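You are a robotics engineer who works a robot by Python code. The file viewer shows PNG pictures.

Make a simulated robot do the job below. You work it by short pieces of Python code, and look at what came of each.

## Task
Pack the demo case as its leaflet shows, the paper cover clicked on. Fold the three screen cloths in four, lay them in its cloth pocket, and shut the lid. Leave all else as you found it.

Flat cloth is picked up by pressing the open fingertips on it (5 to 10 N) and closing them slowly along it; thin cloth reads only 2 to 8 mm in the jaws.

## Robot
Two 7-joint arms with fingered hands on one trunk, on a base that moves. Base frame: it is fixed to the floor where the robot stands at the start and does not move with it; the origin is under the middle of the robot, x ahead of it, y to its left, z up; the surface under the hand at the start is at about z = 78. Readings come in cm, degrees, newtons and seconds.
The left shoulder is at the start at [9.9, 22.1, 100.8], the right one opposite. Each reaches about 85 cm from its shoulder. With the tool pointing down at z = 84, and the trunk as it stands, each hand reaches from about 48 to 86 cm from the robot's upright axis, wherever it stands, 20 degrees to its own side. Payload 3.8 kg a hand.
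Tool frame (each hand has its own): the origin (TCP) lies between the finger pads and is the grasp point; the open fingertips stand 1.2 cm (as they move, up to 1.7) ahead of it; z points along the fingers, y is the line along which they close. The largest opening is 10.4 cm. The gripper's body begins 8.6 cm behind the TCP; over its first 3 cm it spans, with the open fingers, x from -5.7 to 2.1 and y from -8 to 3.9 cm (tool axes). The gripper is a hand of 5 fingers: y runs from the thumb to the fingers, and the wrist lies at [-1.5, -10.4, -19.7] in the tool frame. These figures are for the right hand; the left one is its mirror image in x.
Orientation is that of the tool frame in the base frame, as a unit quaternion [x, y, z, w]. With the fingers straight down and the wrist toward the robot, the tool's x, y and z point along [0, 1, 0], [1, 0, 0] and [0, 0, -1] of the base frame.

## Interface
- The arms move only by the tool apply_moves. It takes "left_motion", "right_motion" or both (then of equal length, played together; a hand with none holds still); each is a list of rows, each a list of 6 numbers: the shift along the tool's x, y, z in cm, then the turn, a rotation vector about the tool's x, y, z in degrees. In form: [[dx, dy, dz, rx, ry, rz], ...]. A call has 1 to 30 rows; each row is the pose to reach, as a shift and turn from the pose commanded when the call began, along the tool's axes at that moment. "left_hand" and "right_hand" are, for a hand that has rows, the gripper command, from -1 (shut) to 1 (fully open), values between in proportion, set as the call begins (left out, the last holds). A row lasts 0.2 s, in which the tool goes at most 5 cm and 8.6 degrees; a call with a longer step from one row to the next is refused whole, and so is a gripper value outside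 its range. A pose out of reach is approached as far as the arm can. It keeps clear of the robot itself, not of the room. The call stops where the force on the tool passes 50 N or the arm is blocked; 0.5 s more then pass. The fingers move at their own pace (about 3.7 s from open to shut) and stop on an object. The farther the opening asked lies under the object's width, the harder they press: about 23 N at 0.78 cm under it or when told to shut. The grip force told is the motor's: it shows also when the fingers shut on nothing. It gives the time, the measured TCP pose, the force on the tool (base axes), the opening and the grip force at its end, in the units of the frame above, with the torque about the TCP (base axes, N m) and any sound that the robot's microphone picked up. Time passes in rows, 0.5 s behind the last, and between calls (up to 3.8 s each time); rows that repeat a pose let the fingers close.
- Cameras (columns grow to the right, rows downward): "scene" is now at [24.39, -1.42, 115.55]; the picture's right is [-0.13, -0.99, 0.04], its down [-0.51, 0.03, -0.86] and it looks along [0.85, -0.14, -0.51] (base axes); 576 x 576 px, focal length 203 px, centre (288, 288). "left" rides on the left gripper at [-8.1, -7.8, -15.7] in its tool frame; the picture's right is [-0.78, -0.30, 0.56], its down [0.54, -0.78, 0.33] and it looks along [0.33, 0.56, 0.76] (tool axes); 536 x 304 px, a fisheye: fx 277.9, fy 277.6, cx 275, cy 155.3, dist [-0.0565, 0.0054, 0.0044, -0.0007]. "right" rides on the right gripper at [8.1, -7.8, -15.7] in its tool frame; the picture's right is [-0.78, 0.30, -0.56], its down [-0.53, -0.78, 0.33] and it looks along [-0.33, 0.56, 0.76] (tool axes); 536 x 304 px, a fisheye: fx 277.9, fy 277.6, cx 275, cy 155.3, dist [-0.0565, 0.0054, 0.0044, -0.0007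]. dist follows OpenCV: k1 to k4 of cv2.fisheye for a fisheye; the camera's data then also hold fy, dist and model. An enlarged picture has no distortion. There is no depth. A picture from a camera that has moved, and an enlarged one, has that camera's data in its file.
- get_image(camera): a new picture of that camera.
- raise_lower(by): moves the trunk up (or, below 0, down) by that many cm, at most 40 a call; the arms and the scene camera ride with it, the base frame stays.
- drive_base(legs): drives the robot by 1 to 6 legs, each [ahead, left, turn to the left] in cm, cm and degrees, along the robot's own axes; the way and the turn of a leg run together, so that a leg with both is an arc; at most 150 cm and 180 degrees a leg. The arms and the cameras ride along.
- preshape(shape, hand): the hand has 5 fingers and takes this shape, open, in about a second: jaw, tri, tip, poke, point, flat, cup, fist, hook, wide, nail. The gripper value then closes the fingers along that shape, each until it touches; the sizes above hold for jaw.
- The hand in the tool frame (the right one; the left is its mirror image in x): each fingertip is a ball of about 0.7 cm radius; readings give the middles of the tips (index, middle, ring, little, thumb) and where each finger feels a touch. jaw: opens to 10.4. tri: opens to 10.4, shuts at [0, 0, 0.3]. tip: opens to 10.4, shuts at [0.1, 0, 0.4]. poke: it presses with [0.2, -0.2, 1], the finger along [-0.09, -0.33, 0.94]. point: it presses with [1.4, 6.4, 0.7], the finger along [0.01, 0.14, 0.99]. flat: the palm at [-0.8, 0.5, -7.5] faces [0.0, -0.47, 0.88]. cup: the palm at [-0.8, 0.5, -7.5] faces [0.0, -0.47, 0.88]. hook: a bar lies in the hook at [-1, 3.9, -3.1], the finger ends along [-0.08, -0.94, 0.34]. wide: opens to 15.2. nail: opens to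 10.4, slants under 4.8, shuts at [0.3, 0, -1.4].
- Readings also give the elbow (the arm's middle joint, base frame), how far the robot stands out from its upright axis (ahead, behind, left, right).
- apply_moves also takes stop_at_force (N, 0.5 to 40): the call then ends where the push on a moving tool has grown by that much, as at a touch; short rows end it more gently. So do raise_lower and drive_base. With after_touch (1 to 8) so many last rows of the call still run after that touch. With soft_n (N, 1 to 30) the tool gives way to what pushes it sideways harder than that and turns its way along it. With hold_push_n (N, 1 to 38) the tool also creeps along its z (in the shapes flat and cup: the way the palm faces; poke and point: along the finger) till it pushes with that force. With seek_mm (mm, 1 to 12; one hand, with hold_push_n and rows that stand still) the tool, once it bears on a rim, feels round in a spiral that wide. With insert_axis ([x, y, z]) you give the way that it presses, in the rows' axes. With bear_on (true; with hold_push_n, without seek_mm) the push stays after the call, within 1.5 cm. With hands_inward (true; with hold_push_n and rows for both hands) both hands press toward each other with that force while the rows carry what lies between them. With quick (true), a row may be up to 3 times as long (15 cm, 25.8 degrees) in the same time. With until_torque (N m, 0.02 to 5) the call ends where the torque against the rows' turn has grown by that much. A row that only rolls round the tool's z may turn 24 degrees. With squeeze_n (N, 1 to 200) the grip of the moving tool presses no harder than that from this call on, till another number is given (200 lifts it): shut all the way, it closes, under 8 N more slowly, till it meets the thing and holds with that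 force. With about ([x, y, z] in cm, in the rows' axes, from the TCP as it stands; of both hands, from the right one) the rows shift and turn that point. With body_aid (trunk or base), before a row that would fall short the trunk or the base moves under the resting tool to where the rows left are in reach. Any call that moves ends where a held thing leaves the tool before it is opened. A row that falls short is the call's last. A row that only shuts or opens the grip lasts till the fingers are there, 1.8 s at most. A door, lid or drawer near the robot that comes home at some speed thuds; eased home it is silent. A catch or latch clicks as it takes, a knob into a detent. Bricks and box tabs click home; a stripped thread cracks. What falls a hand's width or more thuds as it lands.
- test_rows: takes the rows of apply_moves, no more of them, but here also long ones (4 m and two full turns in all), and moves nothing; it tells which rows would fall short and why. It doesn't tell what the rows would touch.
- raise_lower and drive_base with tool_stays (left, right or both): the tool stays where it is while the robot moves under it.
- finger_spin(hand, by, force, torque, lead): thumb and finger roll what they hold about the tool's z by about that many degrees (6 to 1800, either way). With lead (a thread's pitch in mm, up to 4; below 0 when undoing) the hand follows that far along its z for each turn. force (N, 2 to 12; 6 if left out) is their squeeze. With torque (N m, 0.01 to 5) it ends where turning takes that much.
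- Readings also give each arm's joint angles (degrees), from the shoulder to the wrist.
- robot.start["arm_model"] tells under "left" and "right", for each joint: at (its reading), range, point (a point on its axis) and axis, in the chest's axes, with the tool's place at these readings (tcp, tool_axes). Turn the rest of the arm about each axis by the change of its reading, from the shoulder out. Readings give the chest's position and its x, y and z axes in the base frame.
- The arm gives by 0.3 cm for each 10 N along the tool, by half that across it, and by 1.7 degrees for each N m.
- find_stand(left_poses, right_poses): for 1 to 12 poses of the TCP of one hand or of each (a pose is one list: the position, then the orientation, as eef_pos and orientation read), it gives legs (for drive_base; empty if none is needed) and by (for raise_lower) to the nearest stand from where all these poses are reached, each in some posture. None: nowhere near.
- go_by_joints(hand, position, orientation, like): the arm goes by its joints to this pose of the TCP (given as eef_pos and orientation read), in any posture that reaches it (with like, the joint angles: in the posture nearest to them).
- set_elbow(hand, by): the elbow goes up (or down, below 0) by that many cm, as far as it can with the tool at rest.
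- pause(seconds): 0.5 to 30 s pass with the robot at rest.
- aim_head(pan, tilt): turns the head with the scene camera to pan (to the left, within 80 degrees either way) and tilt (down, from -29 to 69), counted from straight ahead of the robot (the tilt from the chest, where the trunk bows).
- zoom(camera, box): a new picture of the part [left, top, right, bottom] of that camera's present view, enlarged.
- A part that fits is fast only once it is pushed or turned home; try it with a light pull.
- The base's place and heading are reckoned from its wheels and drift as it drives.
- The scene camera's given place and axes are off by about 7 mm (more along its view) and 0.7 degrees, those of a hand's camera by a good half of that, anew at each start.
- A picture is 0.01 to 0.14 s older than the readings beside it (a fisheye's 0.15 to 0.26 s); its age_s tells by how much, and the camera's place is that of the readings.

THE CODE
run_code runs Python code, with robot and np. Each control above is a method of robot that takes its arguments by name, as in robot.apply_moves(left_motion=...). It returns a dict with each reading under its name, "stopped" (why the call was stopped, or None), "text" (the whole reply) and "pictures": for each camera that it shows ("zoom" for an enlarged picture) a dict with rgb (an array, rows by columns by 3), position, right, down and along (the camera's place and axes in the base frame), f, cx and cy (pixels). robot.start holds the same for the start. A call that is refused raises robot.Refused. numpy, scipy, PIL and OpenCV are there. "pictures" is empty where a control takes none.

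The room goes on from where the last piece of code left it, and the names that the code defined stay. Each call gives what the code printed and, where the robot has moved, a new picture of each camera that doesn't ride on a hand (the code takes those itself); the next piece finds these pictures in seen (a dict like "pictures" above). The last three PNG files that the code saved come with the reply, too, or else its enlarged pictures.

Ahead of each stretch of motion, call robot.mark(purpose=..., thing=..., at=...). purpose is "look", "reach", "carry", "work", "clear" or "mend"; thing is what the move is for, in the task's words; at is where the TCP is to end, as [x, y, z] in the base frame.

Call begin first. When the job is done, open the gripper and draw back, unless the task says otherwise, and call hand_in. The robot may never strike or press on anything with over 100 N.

Request:
begin()

```text
The code runs in /workdir/runs/start0.
t: 0.0
left_eef_pos: [44.89, 19.46, 97.73]
left_orientation: [0.707, 0.707, 0.001, -0.004]
left_force: [0.0, 0.0, 0.0]
left_ft_torque: [0.0, 0.0, 0.0]
left_opening: 10.36
left_finger_force: 0.0
left_shape: jaw
left_fingertips: [[-0.63, 5.76, 0.33], [1.1, 5.89, 0.38], [2.74, 6.03, 0.04], [4.3, 5.73, -1.88], [-0.03, -5.92, 0.2]]
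left_joint angles: [112.2, 67.9, -58.2, 134.2, 82.0, -99.1, 62.0]
left_elbow: [23.09, 48.21, 103.2]
right_eef_pos: [48.14, -12.74, 101.1]
right_orientation: [0.71, 0.705, -0.002, -0.001]
right_force: [0.0, 0.0, 0.0]
right_ft_torque: [0.0, 0.0, 0.0]
right_opening: 10.36
right_finger_force: 0.0
right_shape: jaw
right_fingertips: [[0.57, 5.83, 0.26], [-1.13, 5.9, 0.38], [-2.81, 5.84, -0.06], [-4.25, 5.66, -1.93], [-0.07, -5.97, 0.18]]
right_joint angles: [130.9, 52.2, -75.8, 122.4, 84.1, -97.3, 69.0]
right_elbow: [28.29, -43.4, 109.17]
trunk travel left (down, up): [-10.5, 35.1]
robot x, y, heading: [0.17, 0.08, 0.1]
stands out: [56.0, 32.0, 55.0, 50.0]
chest position: [6.19, -0.0, 102.02]
chest axes: [[0.949, 0.0, -0.3154], [0.0, 1.0, 0.0], [0.3154, 0.0, 0.949]]
head pan, tilt: [-8.0, 12.6]
at 0 s; pictures: scene
```

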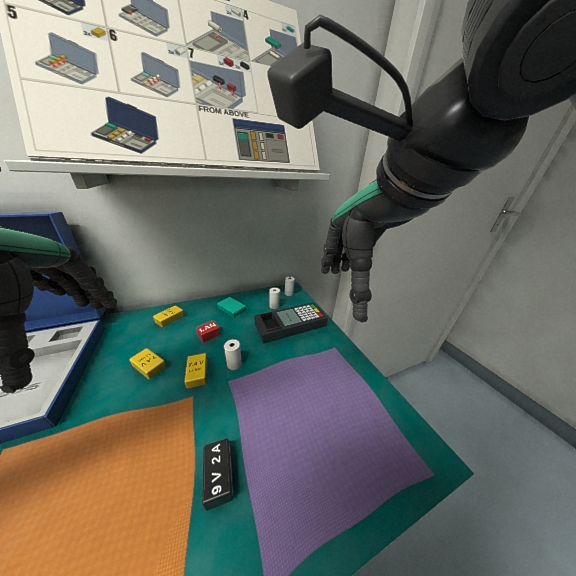

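```python
import os
print(os.getcwd(), os.listdir('.'))
print(robot.start.keys())
print(robot.start['arm_model'])
print([m for m in dir(robot) if not m.startswith('_')])
from PIL import Image
def save(p,name,scale=1):
    im=Image.fromarray(p['rgb'])
    if scale!=1: im=im.resize((int(im.width*scale),int(im.height*scale)),Image.LANCZOS)
    im.save(name)
r=robot.zoom(camera='scene',box=[0,0,330,180])
print(r['text'])
print({k:v for k,v in r['pictures']['zoom'].items() if k!='rgb'}, r['pictures']['zoom']['rgb'].shape)
save(r['pictures']['zoom'],'z1.png')
r=robot.get_image(camera='left'); save(r['pictures']['left'],'l.png',2)
r=robot.get_image(camera='right'); save(r['pictures']['right'],'r.png',2)
print({k:v for k,v in r['pictures']['right'].items() if k!='rgb'})
```

```text
/workdir/runs/start0 ['now.json', '.link', '.new', '.mark', '.shown', 'printed.txt', 'pics']
dict_keys(['stopped', 'text', 't', 'left_eef_pos', 'left_orientation', 'left_force', 'left_ft_torque', 'left_opening', 'left_finger_force', 'left_shape', 'left_fingertips', 'left_joint angles', 'left_elbow', 'right_eef_pos', 'right_orientation', 'right_force', 'right_ft_torque', 'right_opening', 'right_finger_force', 'right_shape', 'right_fingertips', 'right_joint angles', 'right_elbow', 'trunk travel left (down, up)', 'robot x, y, heading', 'stands out', 'chest position', 'chest axes', 'head pan, tilt', 'pictures', 'arm_model'])
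{'left': {'at': [112.23, 67.92, -58.15, 134.18, 82.02, -99.08, 62.01], 'range': [[-66.0, 170.0], [-23.0, 147.0], [-147.0, 147.0], [2.0, 144.0], [-164.0, 164.0], [-115.0, 115.0], [-172.0, 172.0]], 'point': [[3.96, 15.21, 0.02], [3.96, 22.11, 0.02], [7.01, 30.23, 1.26], [15.68, 48.22, 6.5], [18.95, 40.35, 13.3], [22.0, 20.84, 23.67], [26.51, 20.87, 20.52]], 'axis': [[0.0, -1.0, 0.0], [-0.3786, 0.0, 0.9256], [-0.3479, -0.9267, -0.1423], [0.7742, -0.1983, -0.6011], [-0.1368, 0.8748, -0.4648], [-0.5046, -0.4653, -0.7273], [-0.8202, -0.0047, 0.5721]], 'slides': [False, False, False, False, False, False, False], 'tcp': [38.06, 19.46, 8.16], 'tool_axes': [[-0.0013, 1.0, 0.0064], [0.9505, -0.0008, 0.3108], [0.3107, 0.0065, -0.9505]]}, 'right': {'at': [130.89, 52.23, -75.76, 122.37, 84.06, -97.3, 68.96], 'range': [[-66.0, 170.0], [-23.0, 147.0], [-147.0, 147.0], [2.0, 144.0], [-164.0, 164.0], [-115.0, 115.0], [-172.0, 172.0]], 'point': [[3.96, -15.21, 0.02], [3.96, -22.11, 0.02], [8.02, -29.04, 3.53], [18.71, -43.44, 13.76], [21.64, -34.77, 19.7], [23.98, -14.15, 27.86], [28.5, -14.18, 24.72]], 'axis': [[0.0, -1.0, 0.0], [0.6549, 0.0, -0.7557], [0.4629, -0.7905, 0.4011], [-0.7817, -0.1507, 0.6051], [0.1052, 0.9246, 0.3662], [0.5304, -0.3637, 0.7658], [0.821, -0.0048, -0.571]], 'slides': [False, False, False, False, False, False, False], 'tcp': [40.07, -12.74, 12.39], 'tool_axes': [[0.0068, 1.0, 0.0014], [0.95, -0.0069, 0.312], [0.312, -0.0008, -0.9501]]}}
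['Refused', 'start']
1.75 times; it has an f, cx and cy of its own
{'position': array([ 24.39,  -1.42, 115.55]), 'right': array([-0.1327, -0.9902,  0.0441]), 'down': array([-0.5131,  0.0305, -0.8578]), 'along': array([ 0.848 , -0.1365, -0.5121]), 'f': 354.6, 'cx': 502.7, 'cy': 502.7, 'age_s': 0.104} (576, 576, 3)
{'position': array([ 40.46,  -4.49, 116.84]), 'right': array([ 0.2933, -0.7773,  0.5565]), 'down': array([-0.7819, -0.53  , -0.3283]), 'along': array([ 0.5501, -0.3389, -0.7633]), 'f': 277.9, 'cx': 275.0, 'cy': 155.3, 'fy': 277.6, 'dist': array([-0.0565,  0.0054,  0.0044, -0.0007]), 'model': 'fisheye', 'age_s': 0.199}
at 0 s; pictures: z1.png, l.png, r.png
```

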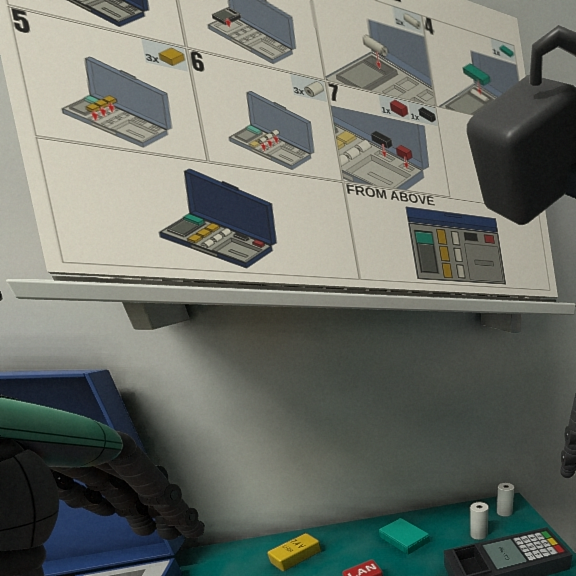

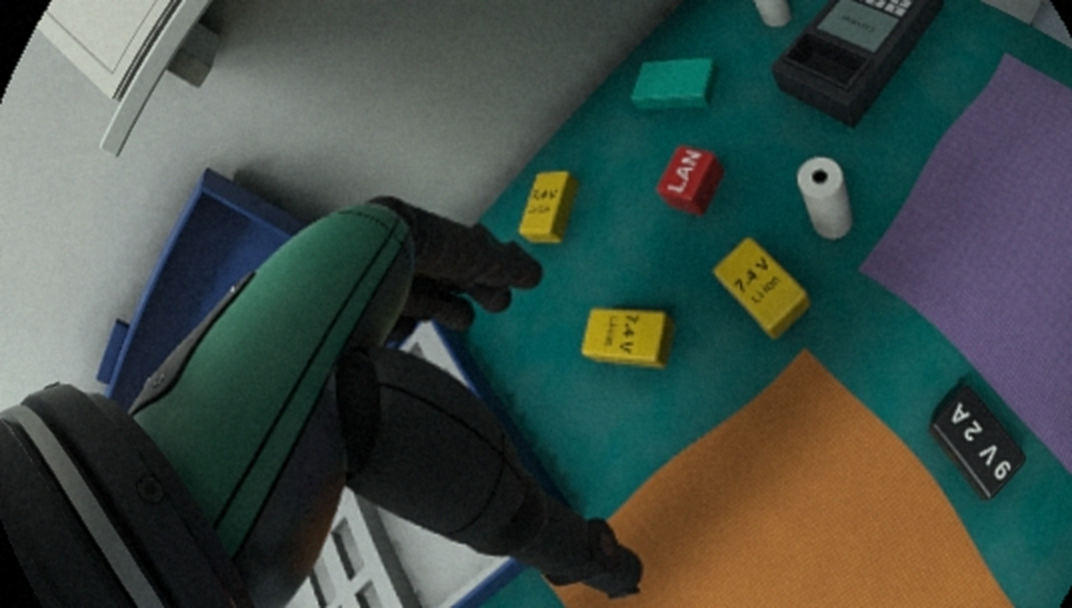

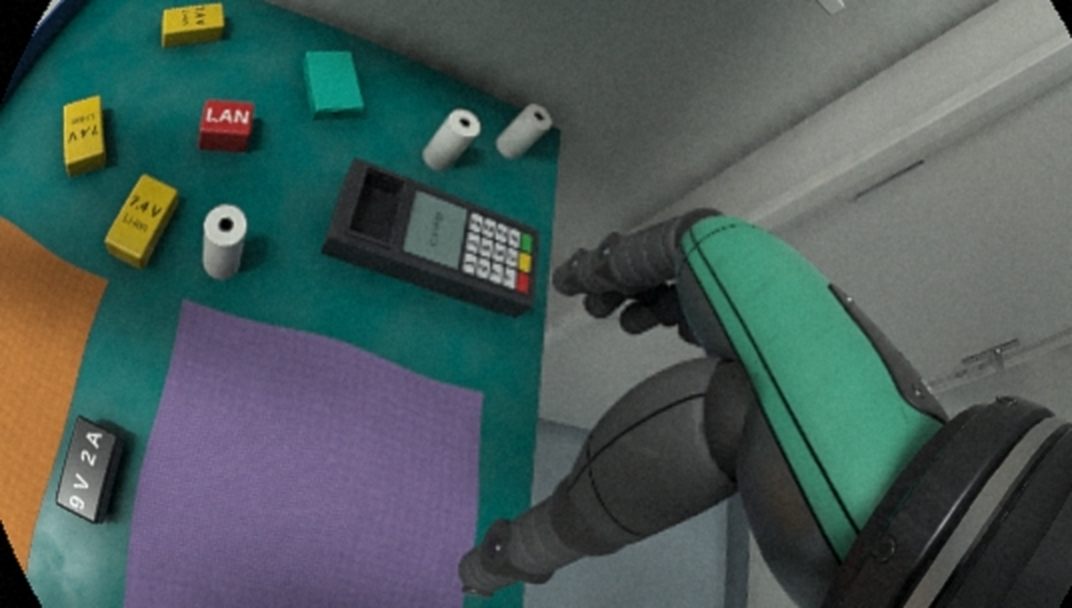

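```python
robot.mark(purpose='look',thing='leaflet',at=[48.1,-12.7,101.1])
r=robot.aim_head(pan=10,tilt=-15)
print(r['text'])
print({k:v for k,v in r['pictures']['scene'].items() if k!='rgb'} if r['pictures'] else None)
```

```text
t: 1.3
left_eef_pos: [44.89, 19.46, 97.73]
left_orientation: [0.707, 0.707, 0.001, -0.004]
left_force: [0.0, 0.0, -0.1]
left_ft_torque: [-0.01, 0.0, 0.0]
left_opening: 10.36
left_finger_force: 0.0
left_shape: jaw
left_fingertips: [[-0.63, 5.76, 0.33], [1.1, 5.89, 0.38], [2.74, 6.03, 0.04], [4.3, 5.73, -1.88], [-0.03, -5.92, 0.2]]
left_joint angles: [112.2, 67.9, -58.2, 134.2, 82.0, -99.1, 62.0]
left_elbow: [23.09, 48.21, 103.2]
right_eef_pos: [48.13, -12.74, 101.1]
right_orientation: [0.71, 0.705, -0.002, -0.001]
right_force: [0.0, 0.1, 0.0]
right_ft_torque: [-0.01, 0.0, 0.0]
right_opening: 10.36
right_finger_force: 0.1
right_shape: jaw
right_fingertips: [[0.57, 5.83, 0.26], [-1.13, 5.9, 0.38], [-2.81, 5.84, -0.06], [-4.25, 5.66, -1.93], [-0.07, -5.97, 0.18]]
right_joint angles: [130.9, 52.2, -75.8, 122.4, 84.1, -97.3, 69.0]
right_elbow: [28.29, -43.4, 109.17]
trunk travel left (down, up): [-10.5, 35.1]
robot x, y, heading: [0.17, 0.08, 0.1]
stands out: [56.0, 32.0, 55.0, 50.0]
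chest position: [6.19, -0.0, 102.02]
chest axes: [[0.949, 0.0, -0.3154], [0.0, 1.0, 0.0], [0.3154, 0.0, 0.949]]
head pan, tilt: [10.0, -14.9]
None
at 1 s; pictures: scene
```

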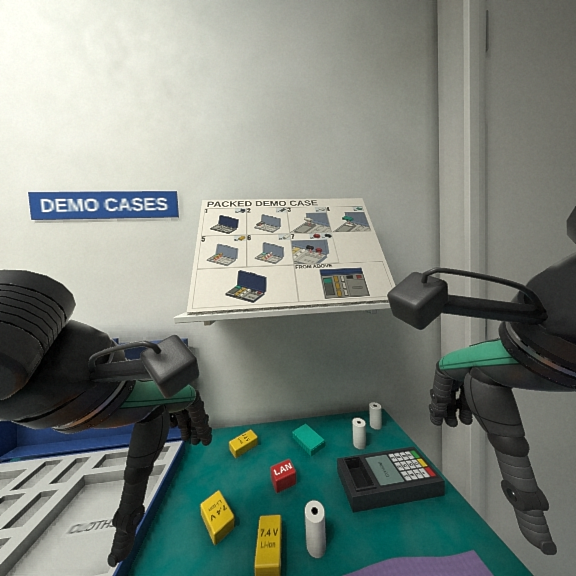

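```python
def zoom(box,name,cam='scene',scale=1):
    r=robot.zoom(camera=cam,box=list(box)); p=r['pictures']['zoom']; save(p,name,scale); return p
S1=seen['scene']
print({k:v for k,v in S1.items() if k!='rgb'})
a=zoom([185,150,395,360],'a.png',scale=2)
b=zoom([195,190,291,286],'b.png',scale=2)
c=zoom([283,190,379,286],'c.png',scale=2)
```

```text
{'position': array([ 24.61,   1.53, 120.37]), 'right': array([ 0.1645, -0.9849, -0.0547]), 'down': array([-0.0645,  0.0446, -0.9969]), 'along': array([ 0.9843,  0.1675, -0.0562]), 'f': 203.2, 'cx': 288.0, 'cy': 288.0, 'age_s': 0.092}
at 1 s; pictures: a.png, b.png, c.png
```

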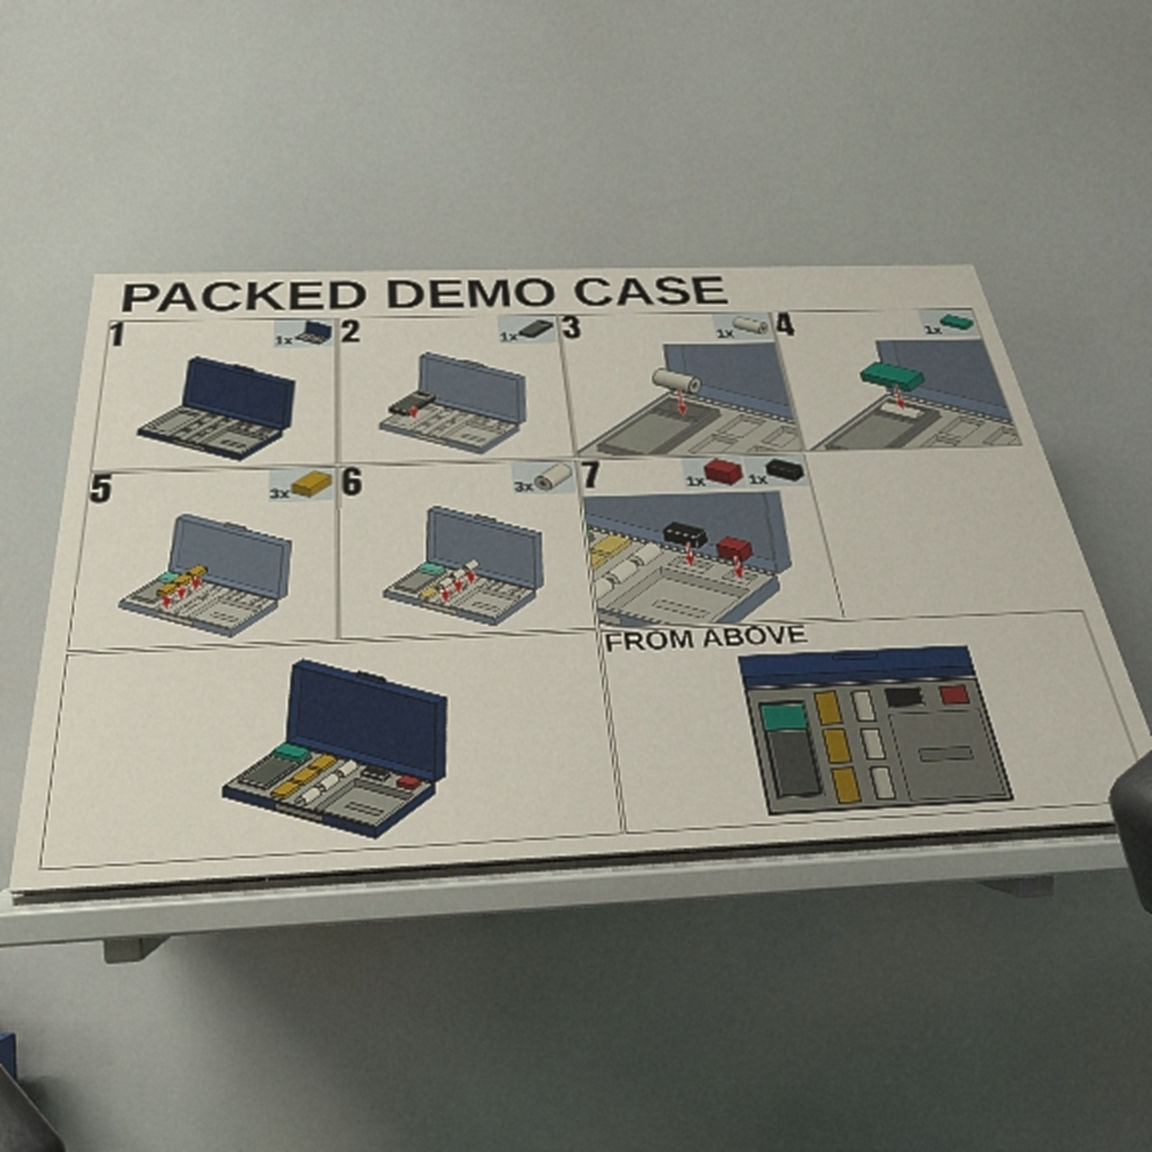

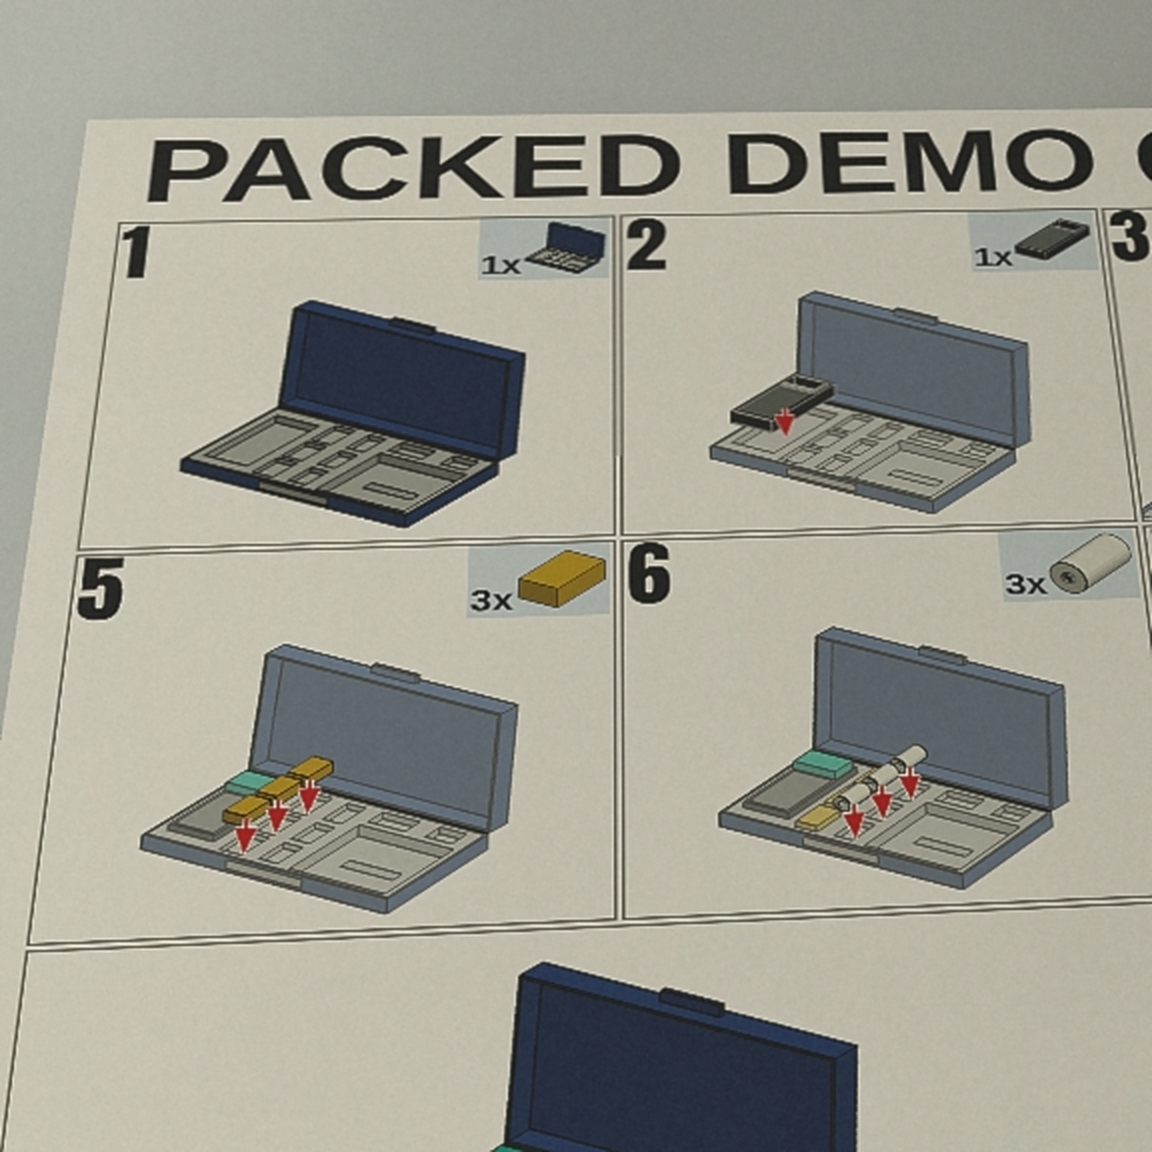

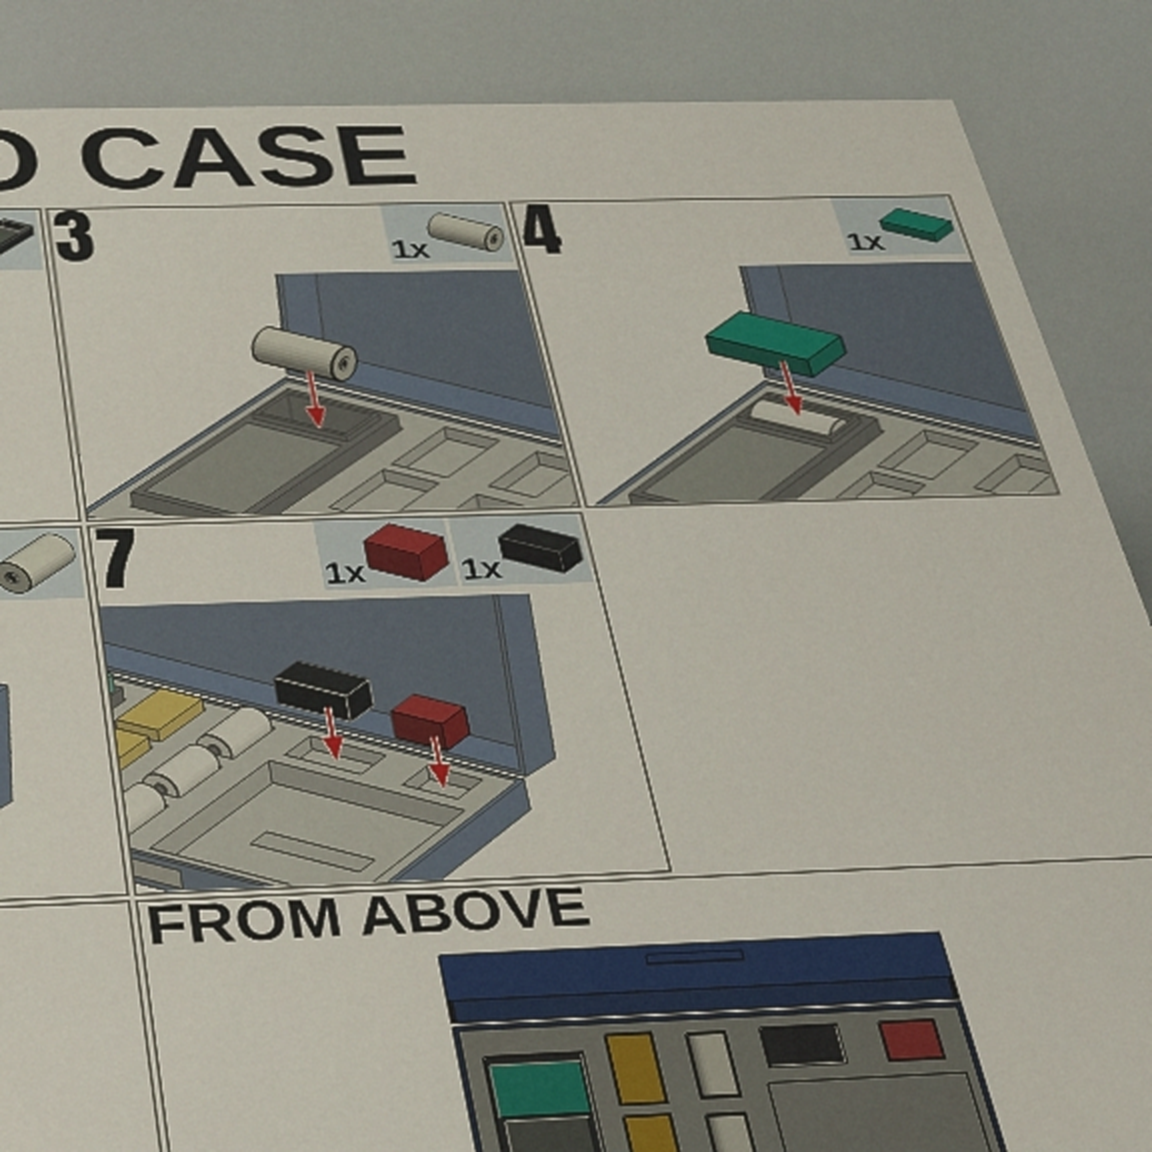

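```python
a=zoom([310,252,380,322],'a.png',scale=2)
b=zoom([215,255,280,320],'b.png',scale=2)
c=zoom([290,380,460,550],'c.png',scale=2)
Z_term1=c
robot.mark(purpose='look',thing='demo case',at=[44.9,19.5,97.7])
r=robot.aim_head(pan=45,tilt=25)
```

```text
at 3 s; pictures: scene, a.png, b.png, c.png
```

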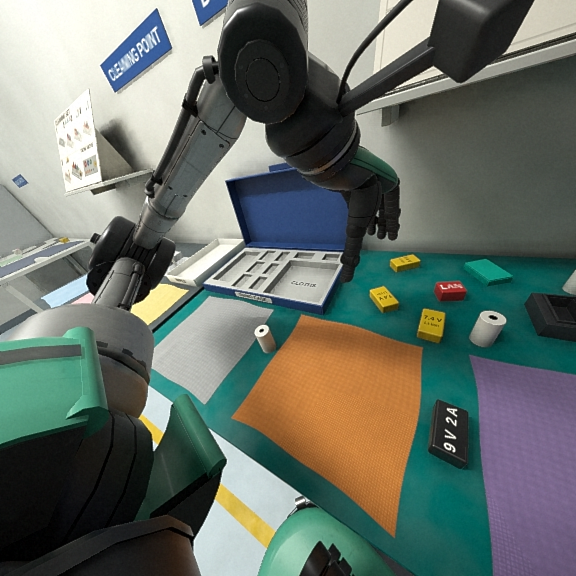

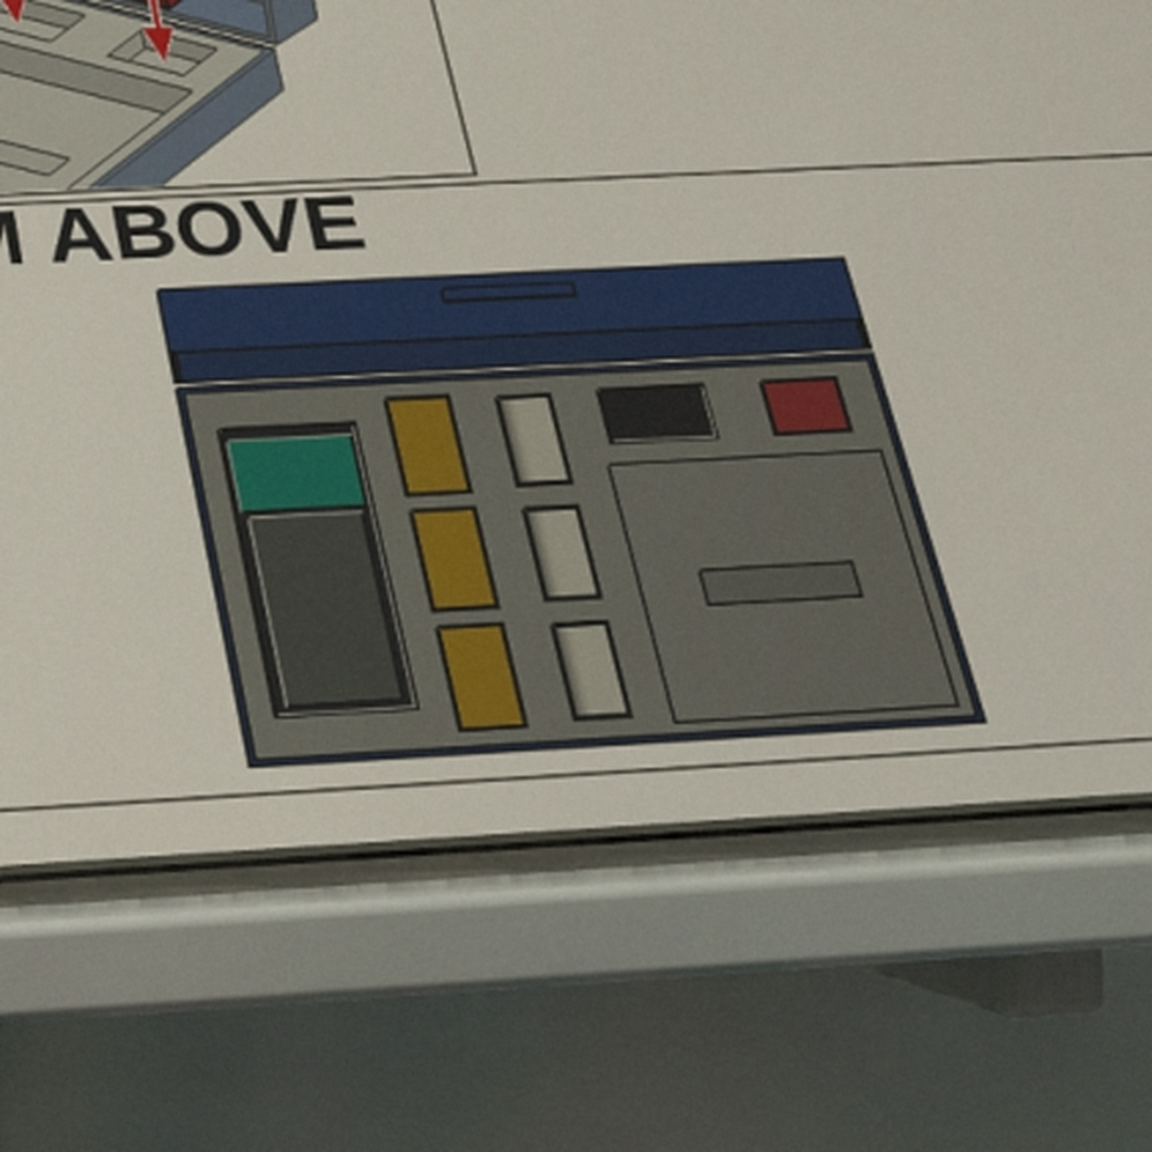

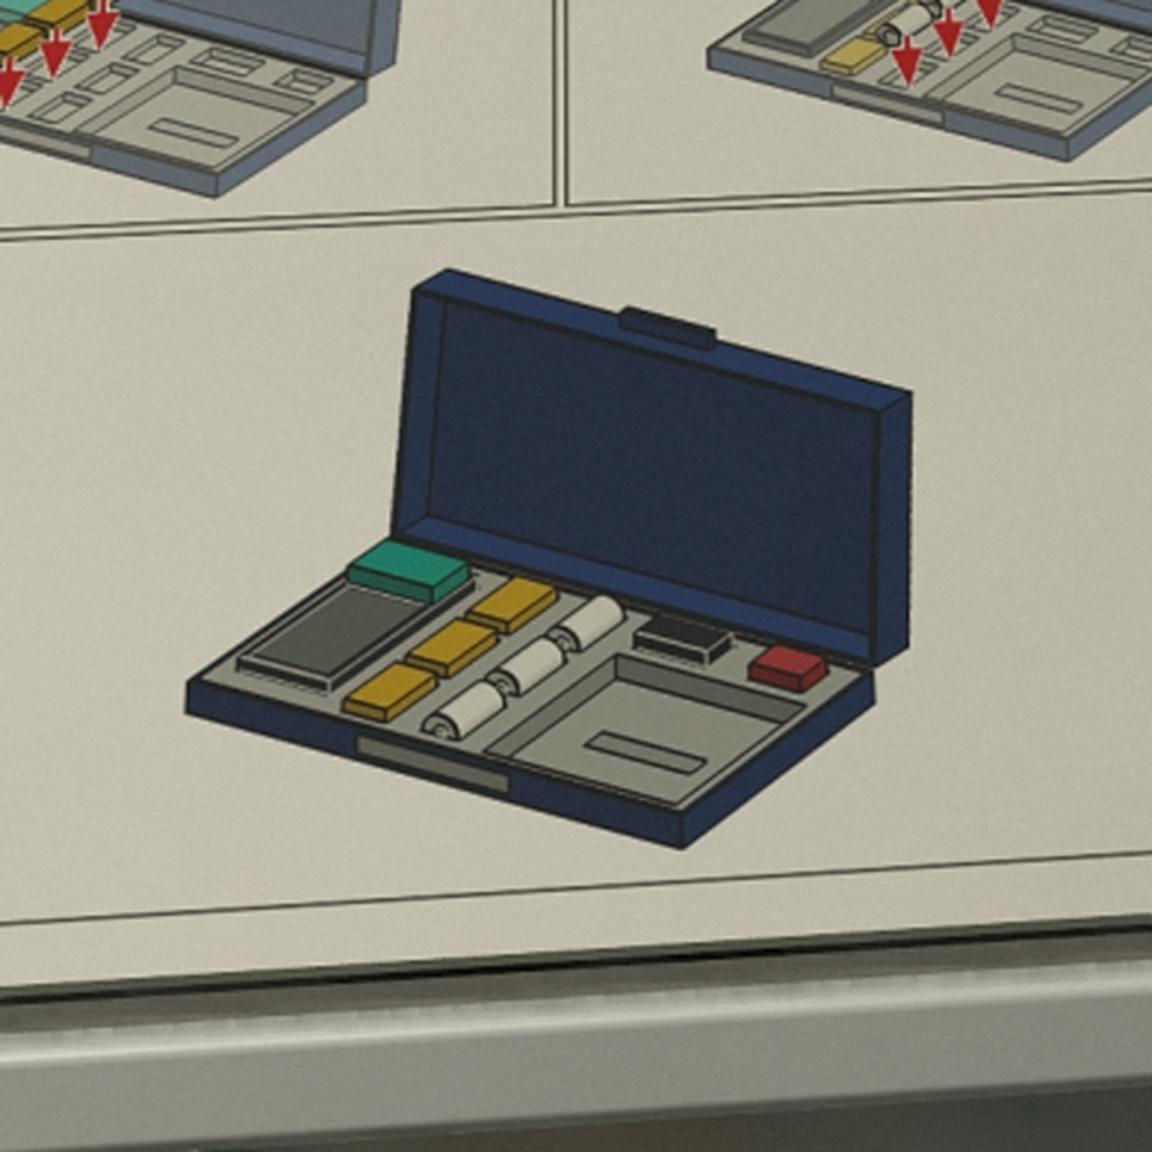

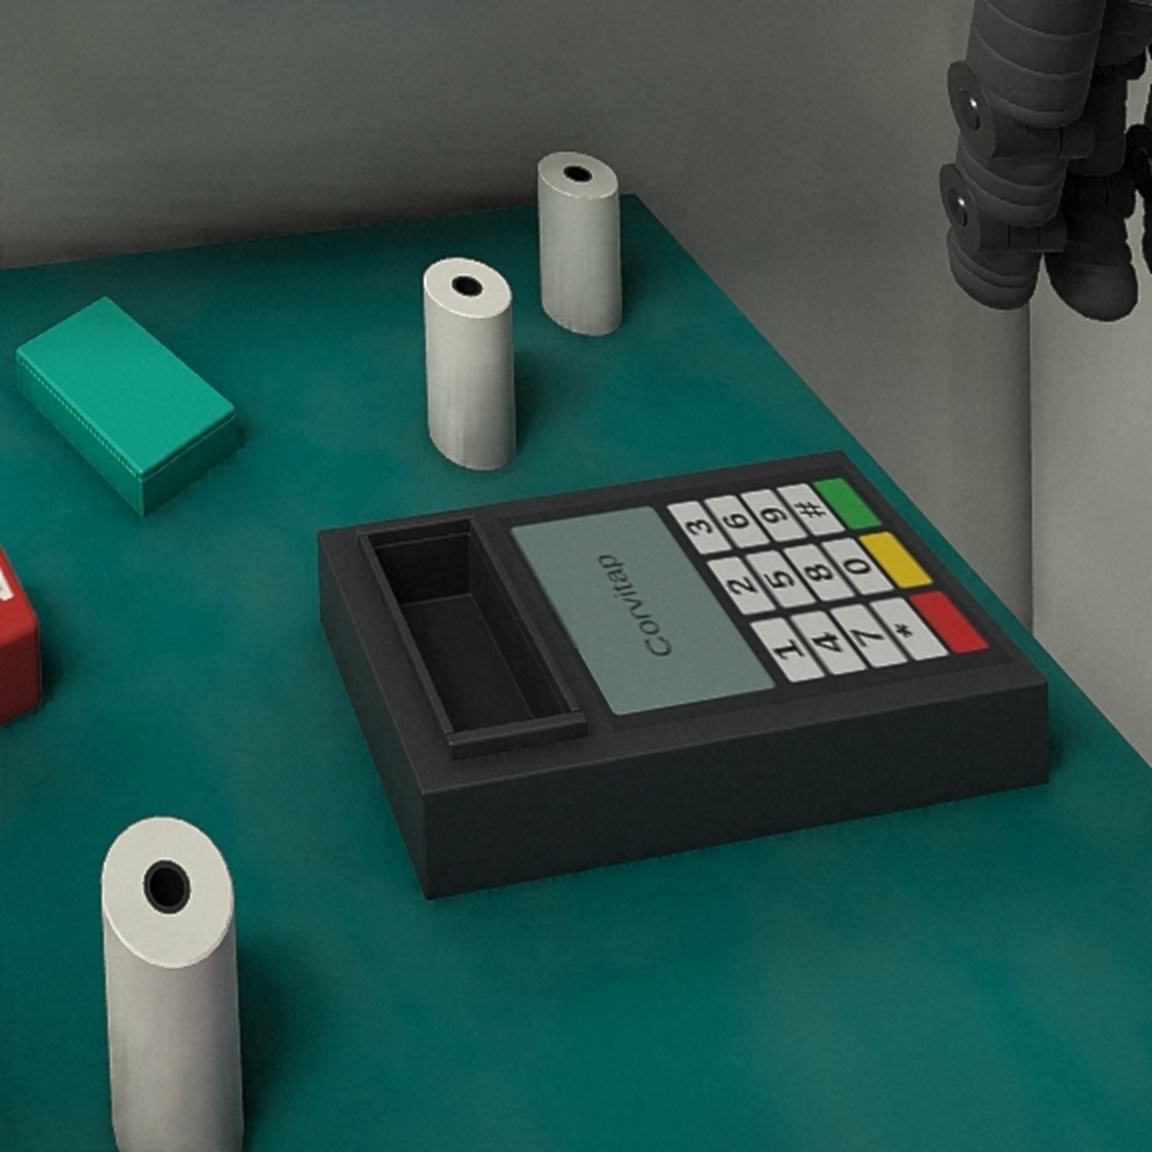

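```python
import cv2, pickle
from scipy.spatial.transform import Rotation as Rot, Slerp
S0=robot.start['pictures']['scene']; S2=seen['scene']
def proj(p,P):
    P=np.asarray(P,float); d=P-p['position']
    x=d@p['right']; y=d@p['down']; z=d@p['along']
    if p.get('model')=='fisheye':
        rr=np.hypot(x,y); th=np.arctan2(rr,z); k=p['dist']
        thd=th*(1+k[0]*th**2+k[1]*th**4+k[2]*th**6+k[3]*th**8)
        s=thd/np.maximum(rr,1e-9)
        return np.stack([p['cx']+p['f']*x*s,p['cy']+p['fy']*y*s],-1)
    z=np.where(z>1e-3,z,np.nan)
    return np.stack([p['cx']+p['f']*x/z,p['cy']+p['f']*y/z],-1)
def ray(p,u,v):
    if p.get('model')=='fisheye':
        a=(u-p['cx'])/p['f']; b=(v-p['cy'])/p['fy']; thd=np.hypot(a,b); th=thd; k=p['dist']
        for _ in range(20): th=thd/(1+k[0]*th**2+k[1]*th**4+k[2]*th**6+k[3]*th**8)
        s=np.sin(th)/max(thd,1e-9); d=a*s*p['right']+b*s*p['down']+np.cos(th)*p['along']
    else:
        d=(u-p['cx'])/p['f']*p['right']+(v-p['cy'])/p['f']*p['down']+p['along']
    return d/np.linalg.norm(d)
def hit(p,u,v,z=78):
    d=ray(p,u,v); return p['position']+d*(z-p['position'][2])/d[2]
def tri(obs):
    A=np.zeros((3,3));b=np.zeros(3)
    for p,u,v in obs:
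        d=ray(p,u,v); M=np.eye(3)-np.outer(d,d); A+=M; b+=M@p['position']
    X=np.linalg.solve(A,b)
    return X,[float(np.linalg.norm(np.cross(X-p['position'],ray(p,u,v)))) for p,u,v in obs]
def ortho(p,x0,x1,y0,y1,z=78,res=10,name=None,grid=5):
    H=int((x1-x0)*res);W=int((y1-y0)*res)
    xs=x1-(np.arange(H)+.5)/res; ys=y1-(np.arange(W)+.5)/res
    X,Y=np.meshgrid(xs,ys,indexing='ij')
    uv=np.nan_to_num(proj(p,np.stack([X,Y,np.full_like(X,z)],-1)),nan=-1e4).astype(np.float32)-0.5
    im=cv2.remap(p['rgb'],uv[...,0],uv[...,1],cv2.INTER_CUBIC)
    raw=im.copy()
    if grid:
        ov=im.copy()
        for x in np.arange(np.ceil(x0/grid)*grid,x1+1e-6,grid):
            r_=int((x1-x)*res); cv2.line(ov,(0,r_),(W,r_),(255,255,255),1)
        for y in np.arange(np.ceil(y0/grid)*grid,y1+1e-6,grid):
            c_=int((y1-y)*res); cv2.line(ov,(c_,0),(c_,H),(255,255,255),1)
        im=cv2.addWeighted(ov,0.3,im,0.7,0)
        for x in np.arange(np.ceil(x0/grid)*grid,x1+1e-6,grid):
            cv2.putText(im,'%g'%x,(2,int((x1-x)*res)-2),0,0.45,(255,60,60),1)
        for y in np.arange(np.ceil(y0/grid)*grid,y1+1e-6,grid):
            cv2.putText(im,'%g'%y,(int((y1-y)*res)+2,12),0,0.45,(255,60,60),1)
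    if name: Image.fromarray(im).save(name)
    return raw
ortho(S0,20,100,-50,50,name='a.png',res=11)
ortho(S2,20,100,-20,110,name='b.png',res=10)
Zc1=zoom([195,160,355,320],'c.png',scale=2)
print({k:v for k,v in S2.items() if k!='rgb'})
```

```text
{'position': array([ 20.86,   7.04, 114.43]), 'right': array([ 0.6716, -0.7065, -0.2232]), 'down': array([-0.5692, -0.2992, -0.7658]), 'along': array([ 0.4743,  0.6414, -0.6031]), 'f': 203.2, 'cx': 288.0, 'cy': 288.0, 'age_s': 0.096}
at 3 s; pictures: a.png, b.png, c.png
```

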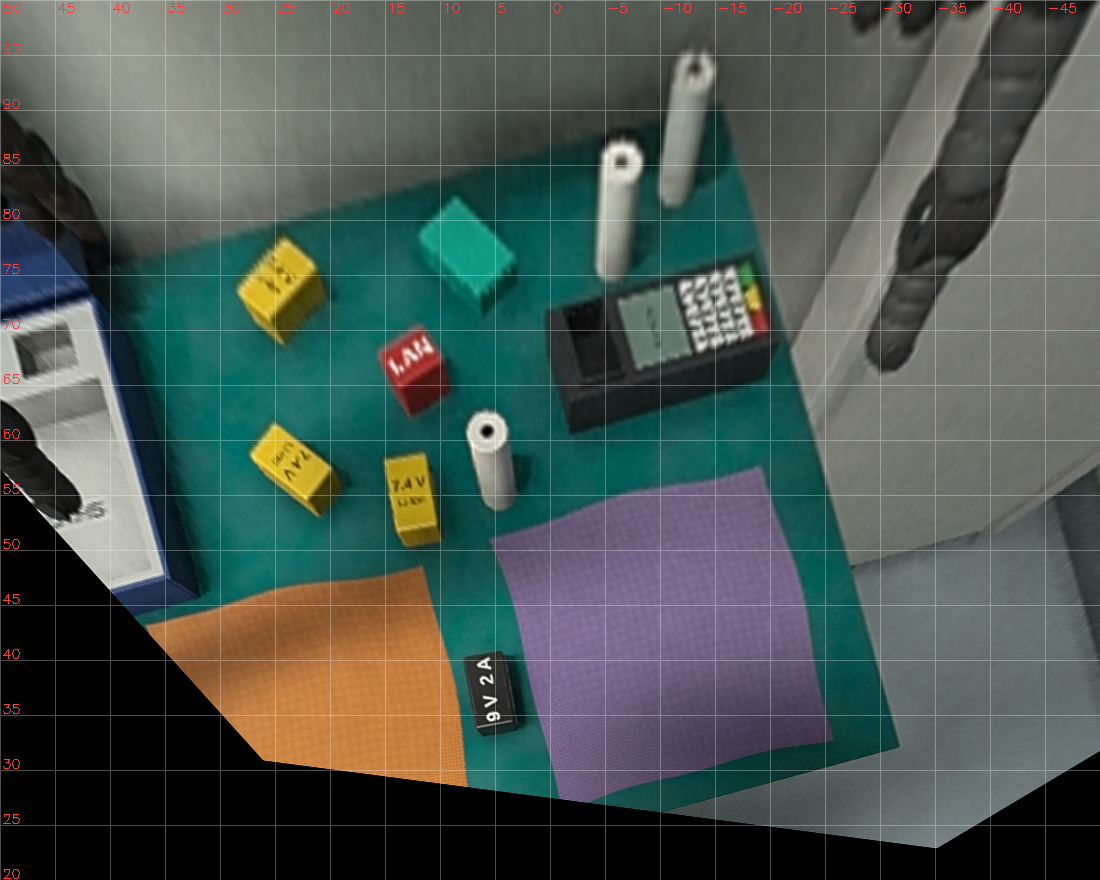

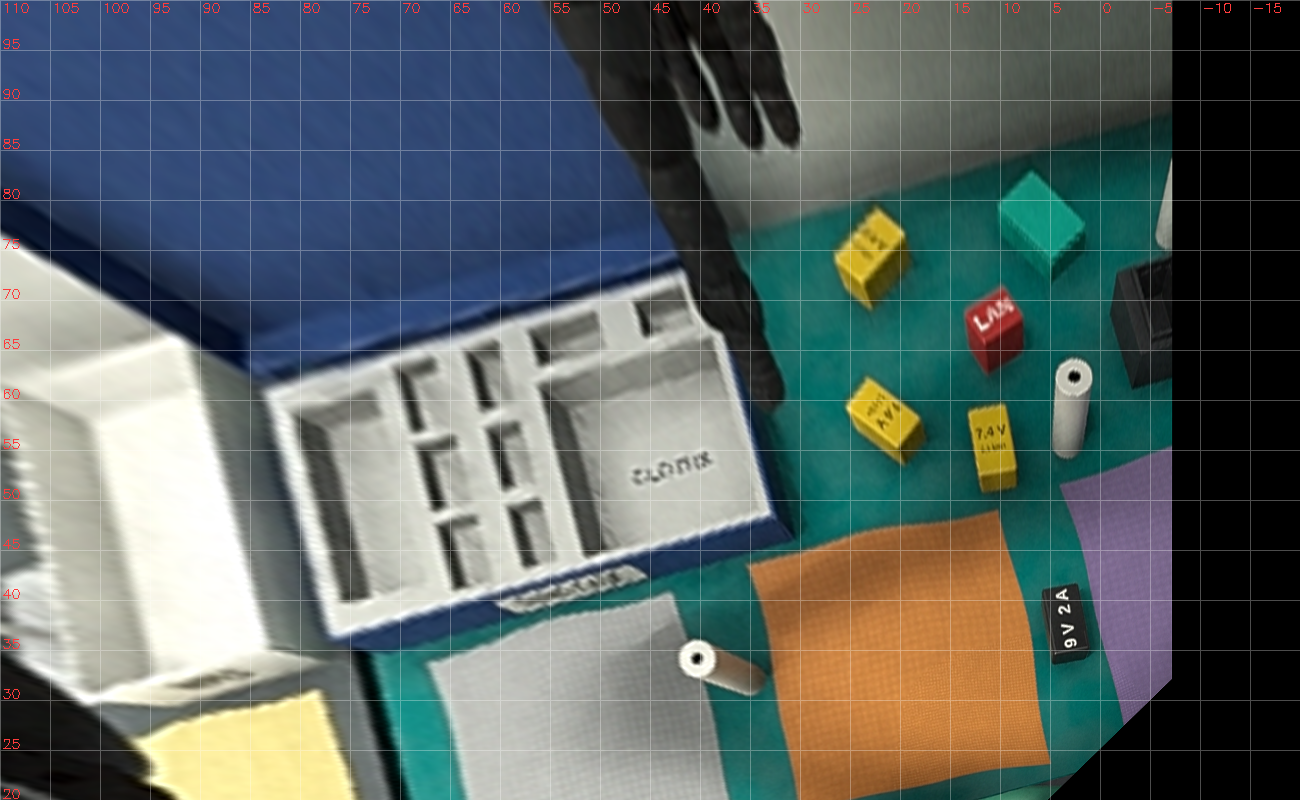

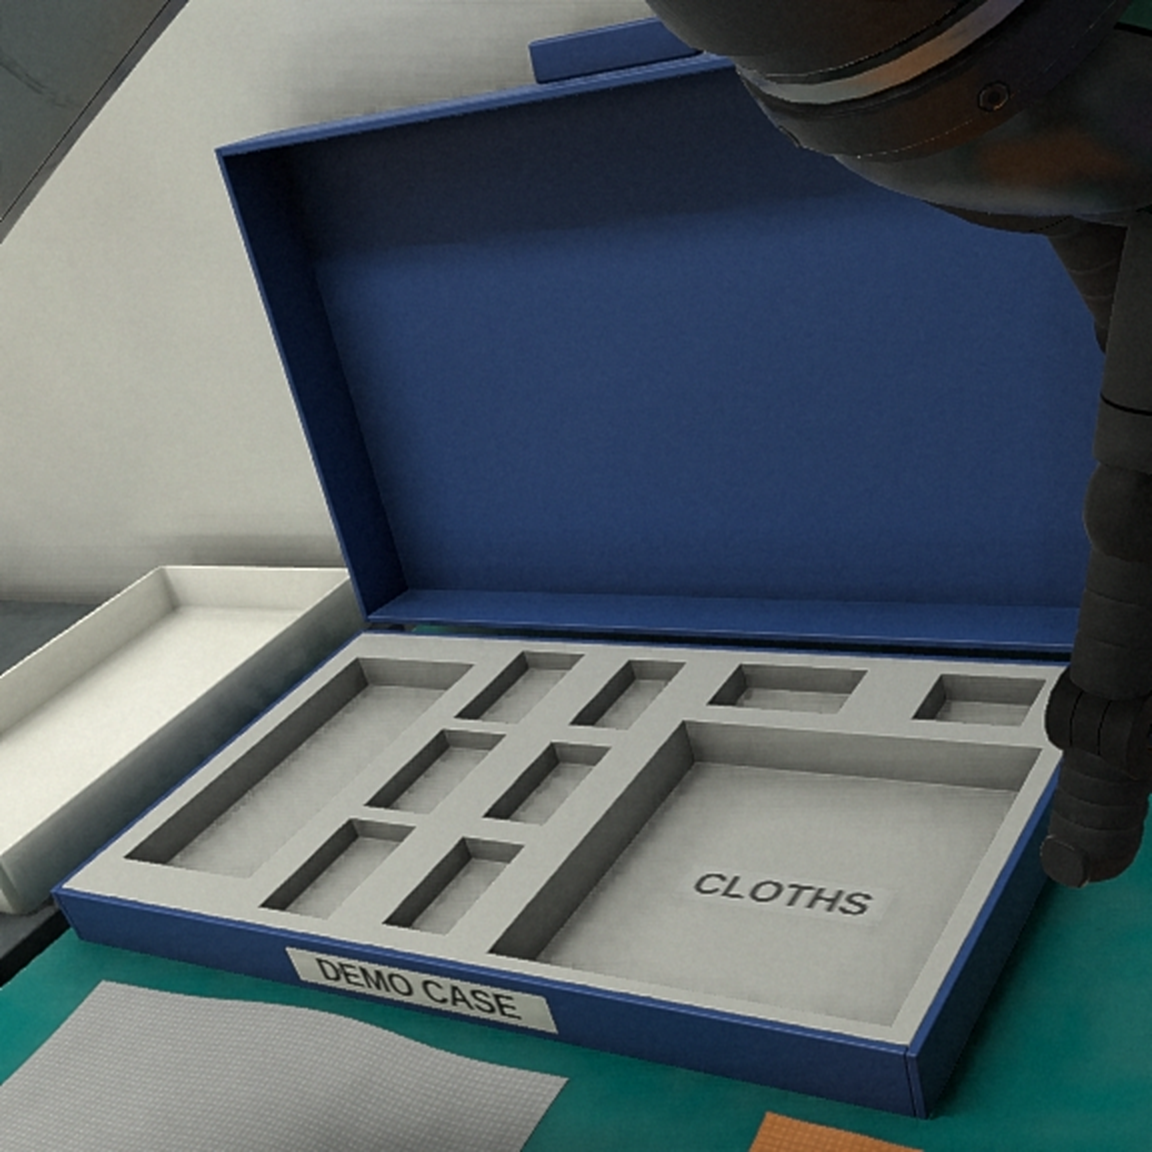

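```python
def getpic(cam): return robot.get_image(camera=cam)['pictures'][cam]
def zoom_at(cam,P,size_cm=None,px=None,name=None,scale=2,base=None):
    base=base or getpic(cam)
    uv=proj(base,P); d=np.linalg.norm(np.array(P)-base['position'])
    if px is None: px=size_cm/d*base['f']
    H,W=base['rgb'].shape[:2]
    asp=W/H
    hw=px/2*(asp if cam!='scene' else 1); hh=px/2
    cx=np.clip(uv[0],hw,W-hw); cy=np.clip(uv[1],hh,H-hh)
    r=robot.zoom(camera=cam,box=[float(cx-hw),float(cy-hh),float(cx+hw),float(cy+hh)]); p=r['pictures']['zoom']
    p['cam']=cam
    if name: save(p,name,scale)
    return p
L0=getpic('left');R0=getpic('right')
ZS=zoom_at('scene',[63,13,79],px=170,name='a.png')
ZL=zoom_at('left',[63,13,79],px=170,name='b.png')
ZR=zoom_at('right',[63,13,79],px=170,name='c.png')
for p in (ZS,ZL,ZR): print({k:v for k,v in p.items() if k!='rgb'},p['rgb'].shape)
```

```text
{'position': array([ 20.86,   7.04, 114.43]), 'right': array([ 0.6716, -0.7065, -0.2232]), 'down': array([-0.5692, -0.2992, -0.7658]), 'along': array([ 0.4743,  0.6414, -0.6031]), 'f': 688.4, 'cx': -199.6, 'cy': 267.3, 'age_s': 0.096, 'cam': 'scene'} (576, 576, 3)
{'position': array([ 37.2 ,  11.22, 113.4 ]), 'right': array([-0.3   , -0.7726, -0.5596]), 'down': array([-0.7784,  0.5374, -0.3246]), 'along': array([ 0.5515,  0.3383, -0.7626]), 'f': 342.7, 'cx': 119.3, 'cy': 372.5, 'age_s': 0.228, 'cam': 'left'} (536, 536, 3)
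{'position': array([ 40.46,  -4.49, 116.84]), 'right': array([ 0.2933, -0.7774,  0.5565]), 'down': array([-0.7819, -0.53  , -0.3283]), 'along': array([ 0.5502, -0.3389, -0.7632]), 'f': 238.6, 'cx': 511.4, 'cy': 511.4, 'age_s': 0.192, 'cam': 'right'} (536, 536, 3)
at 3 s; pictures: a.png, b.png, c.png
```

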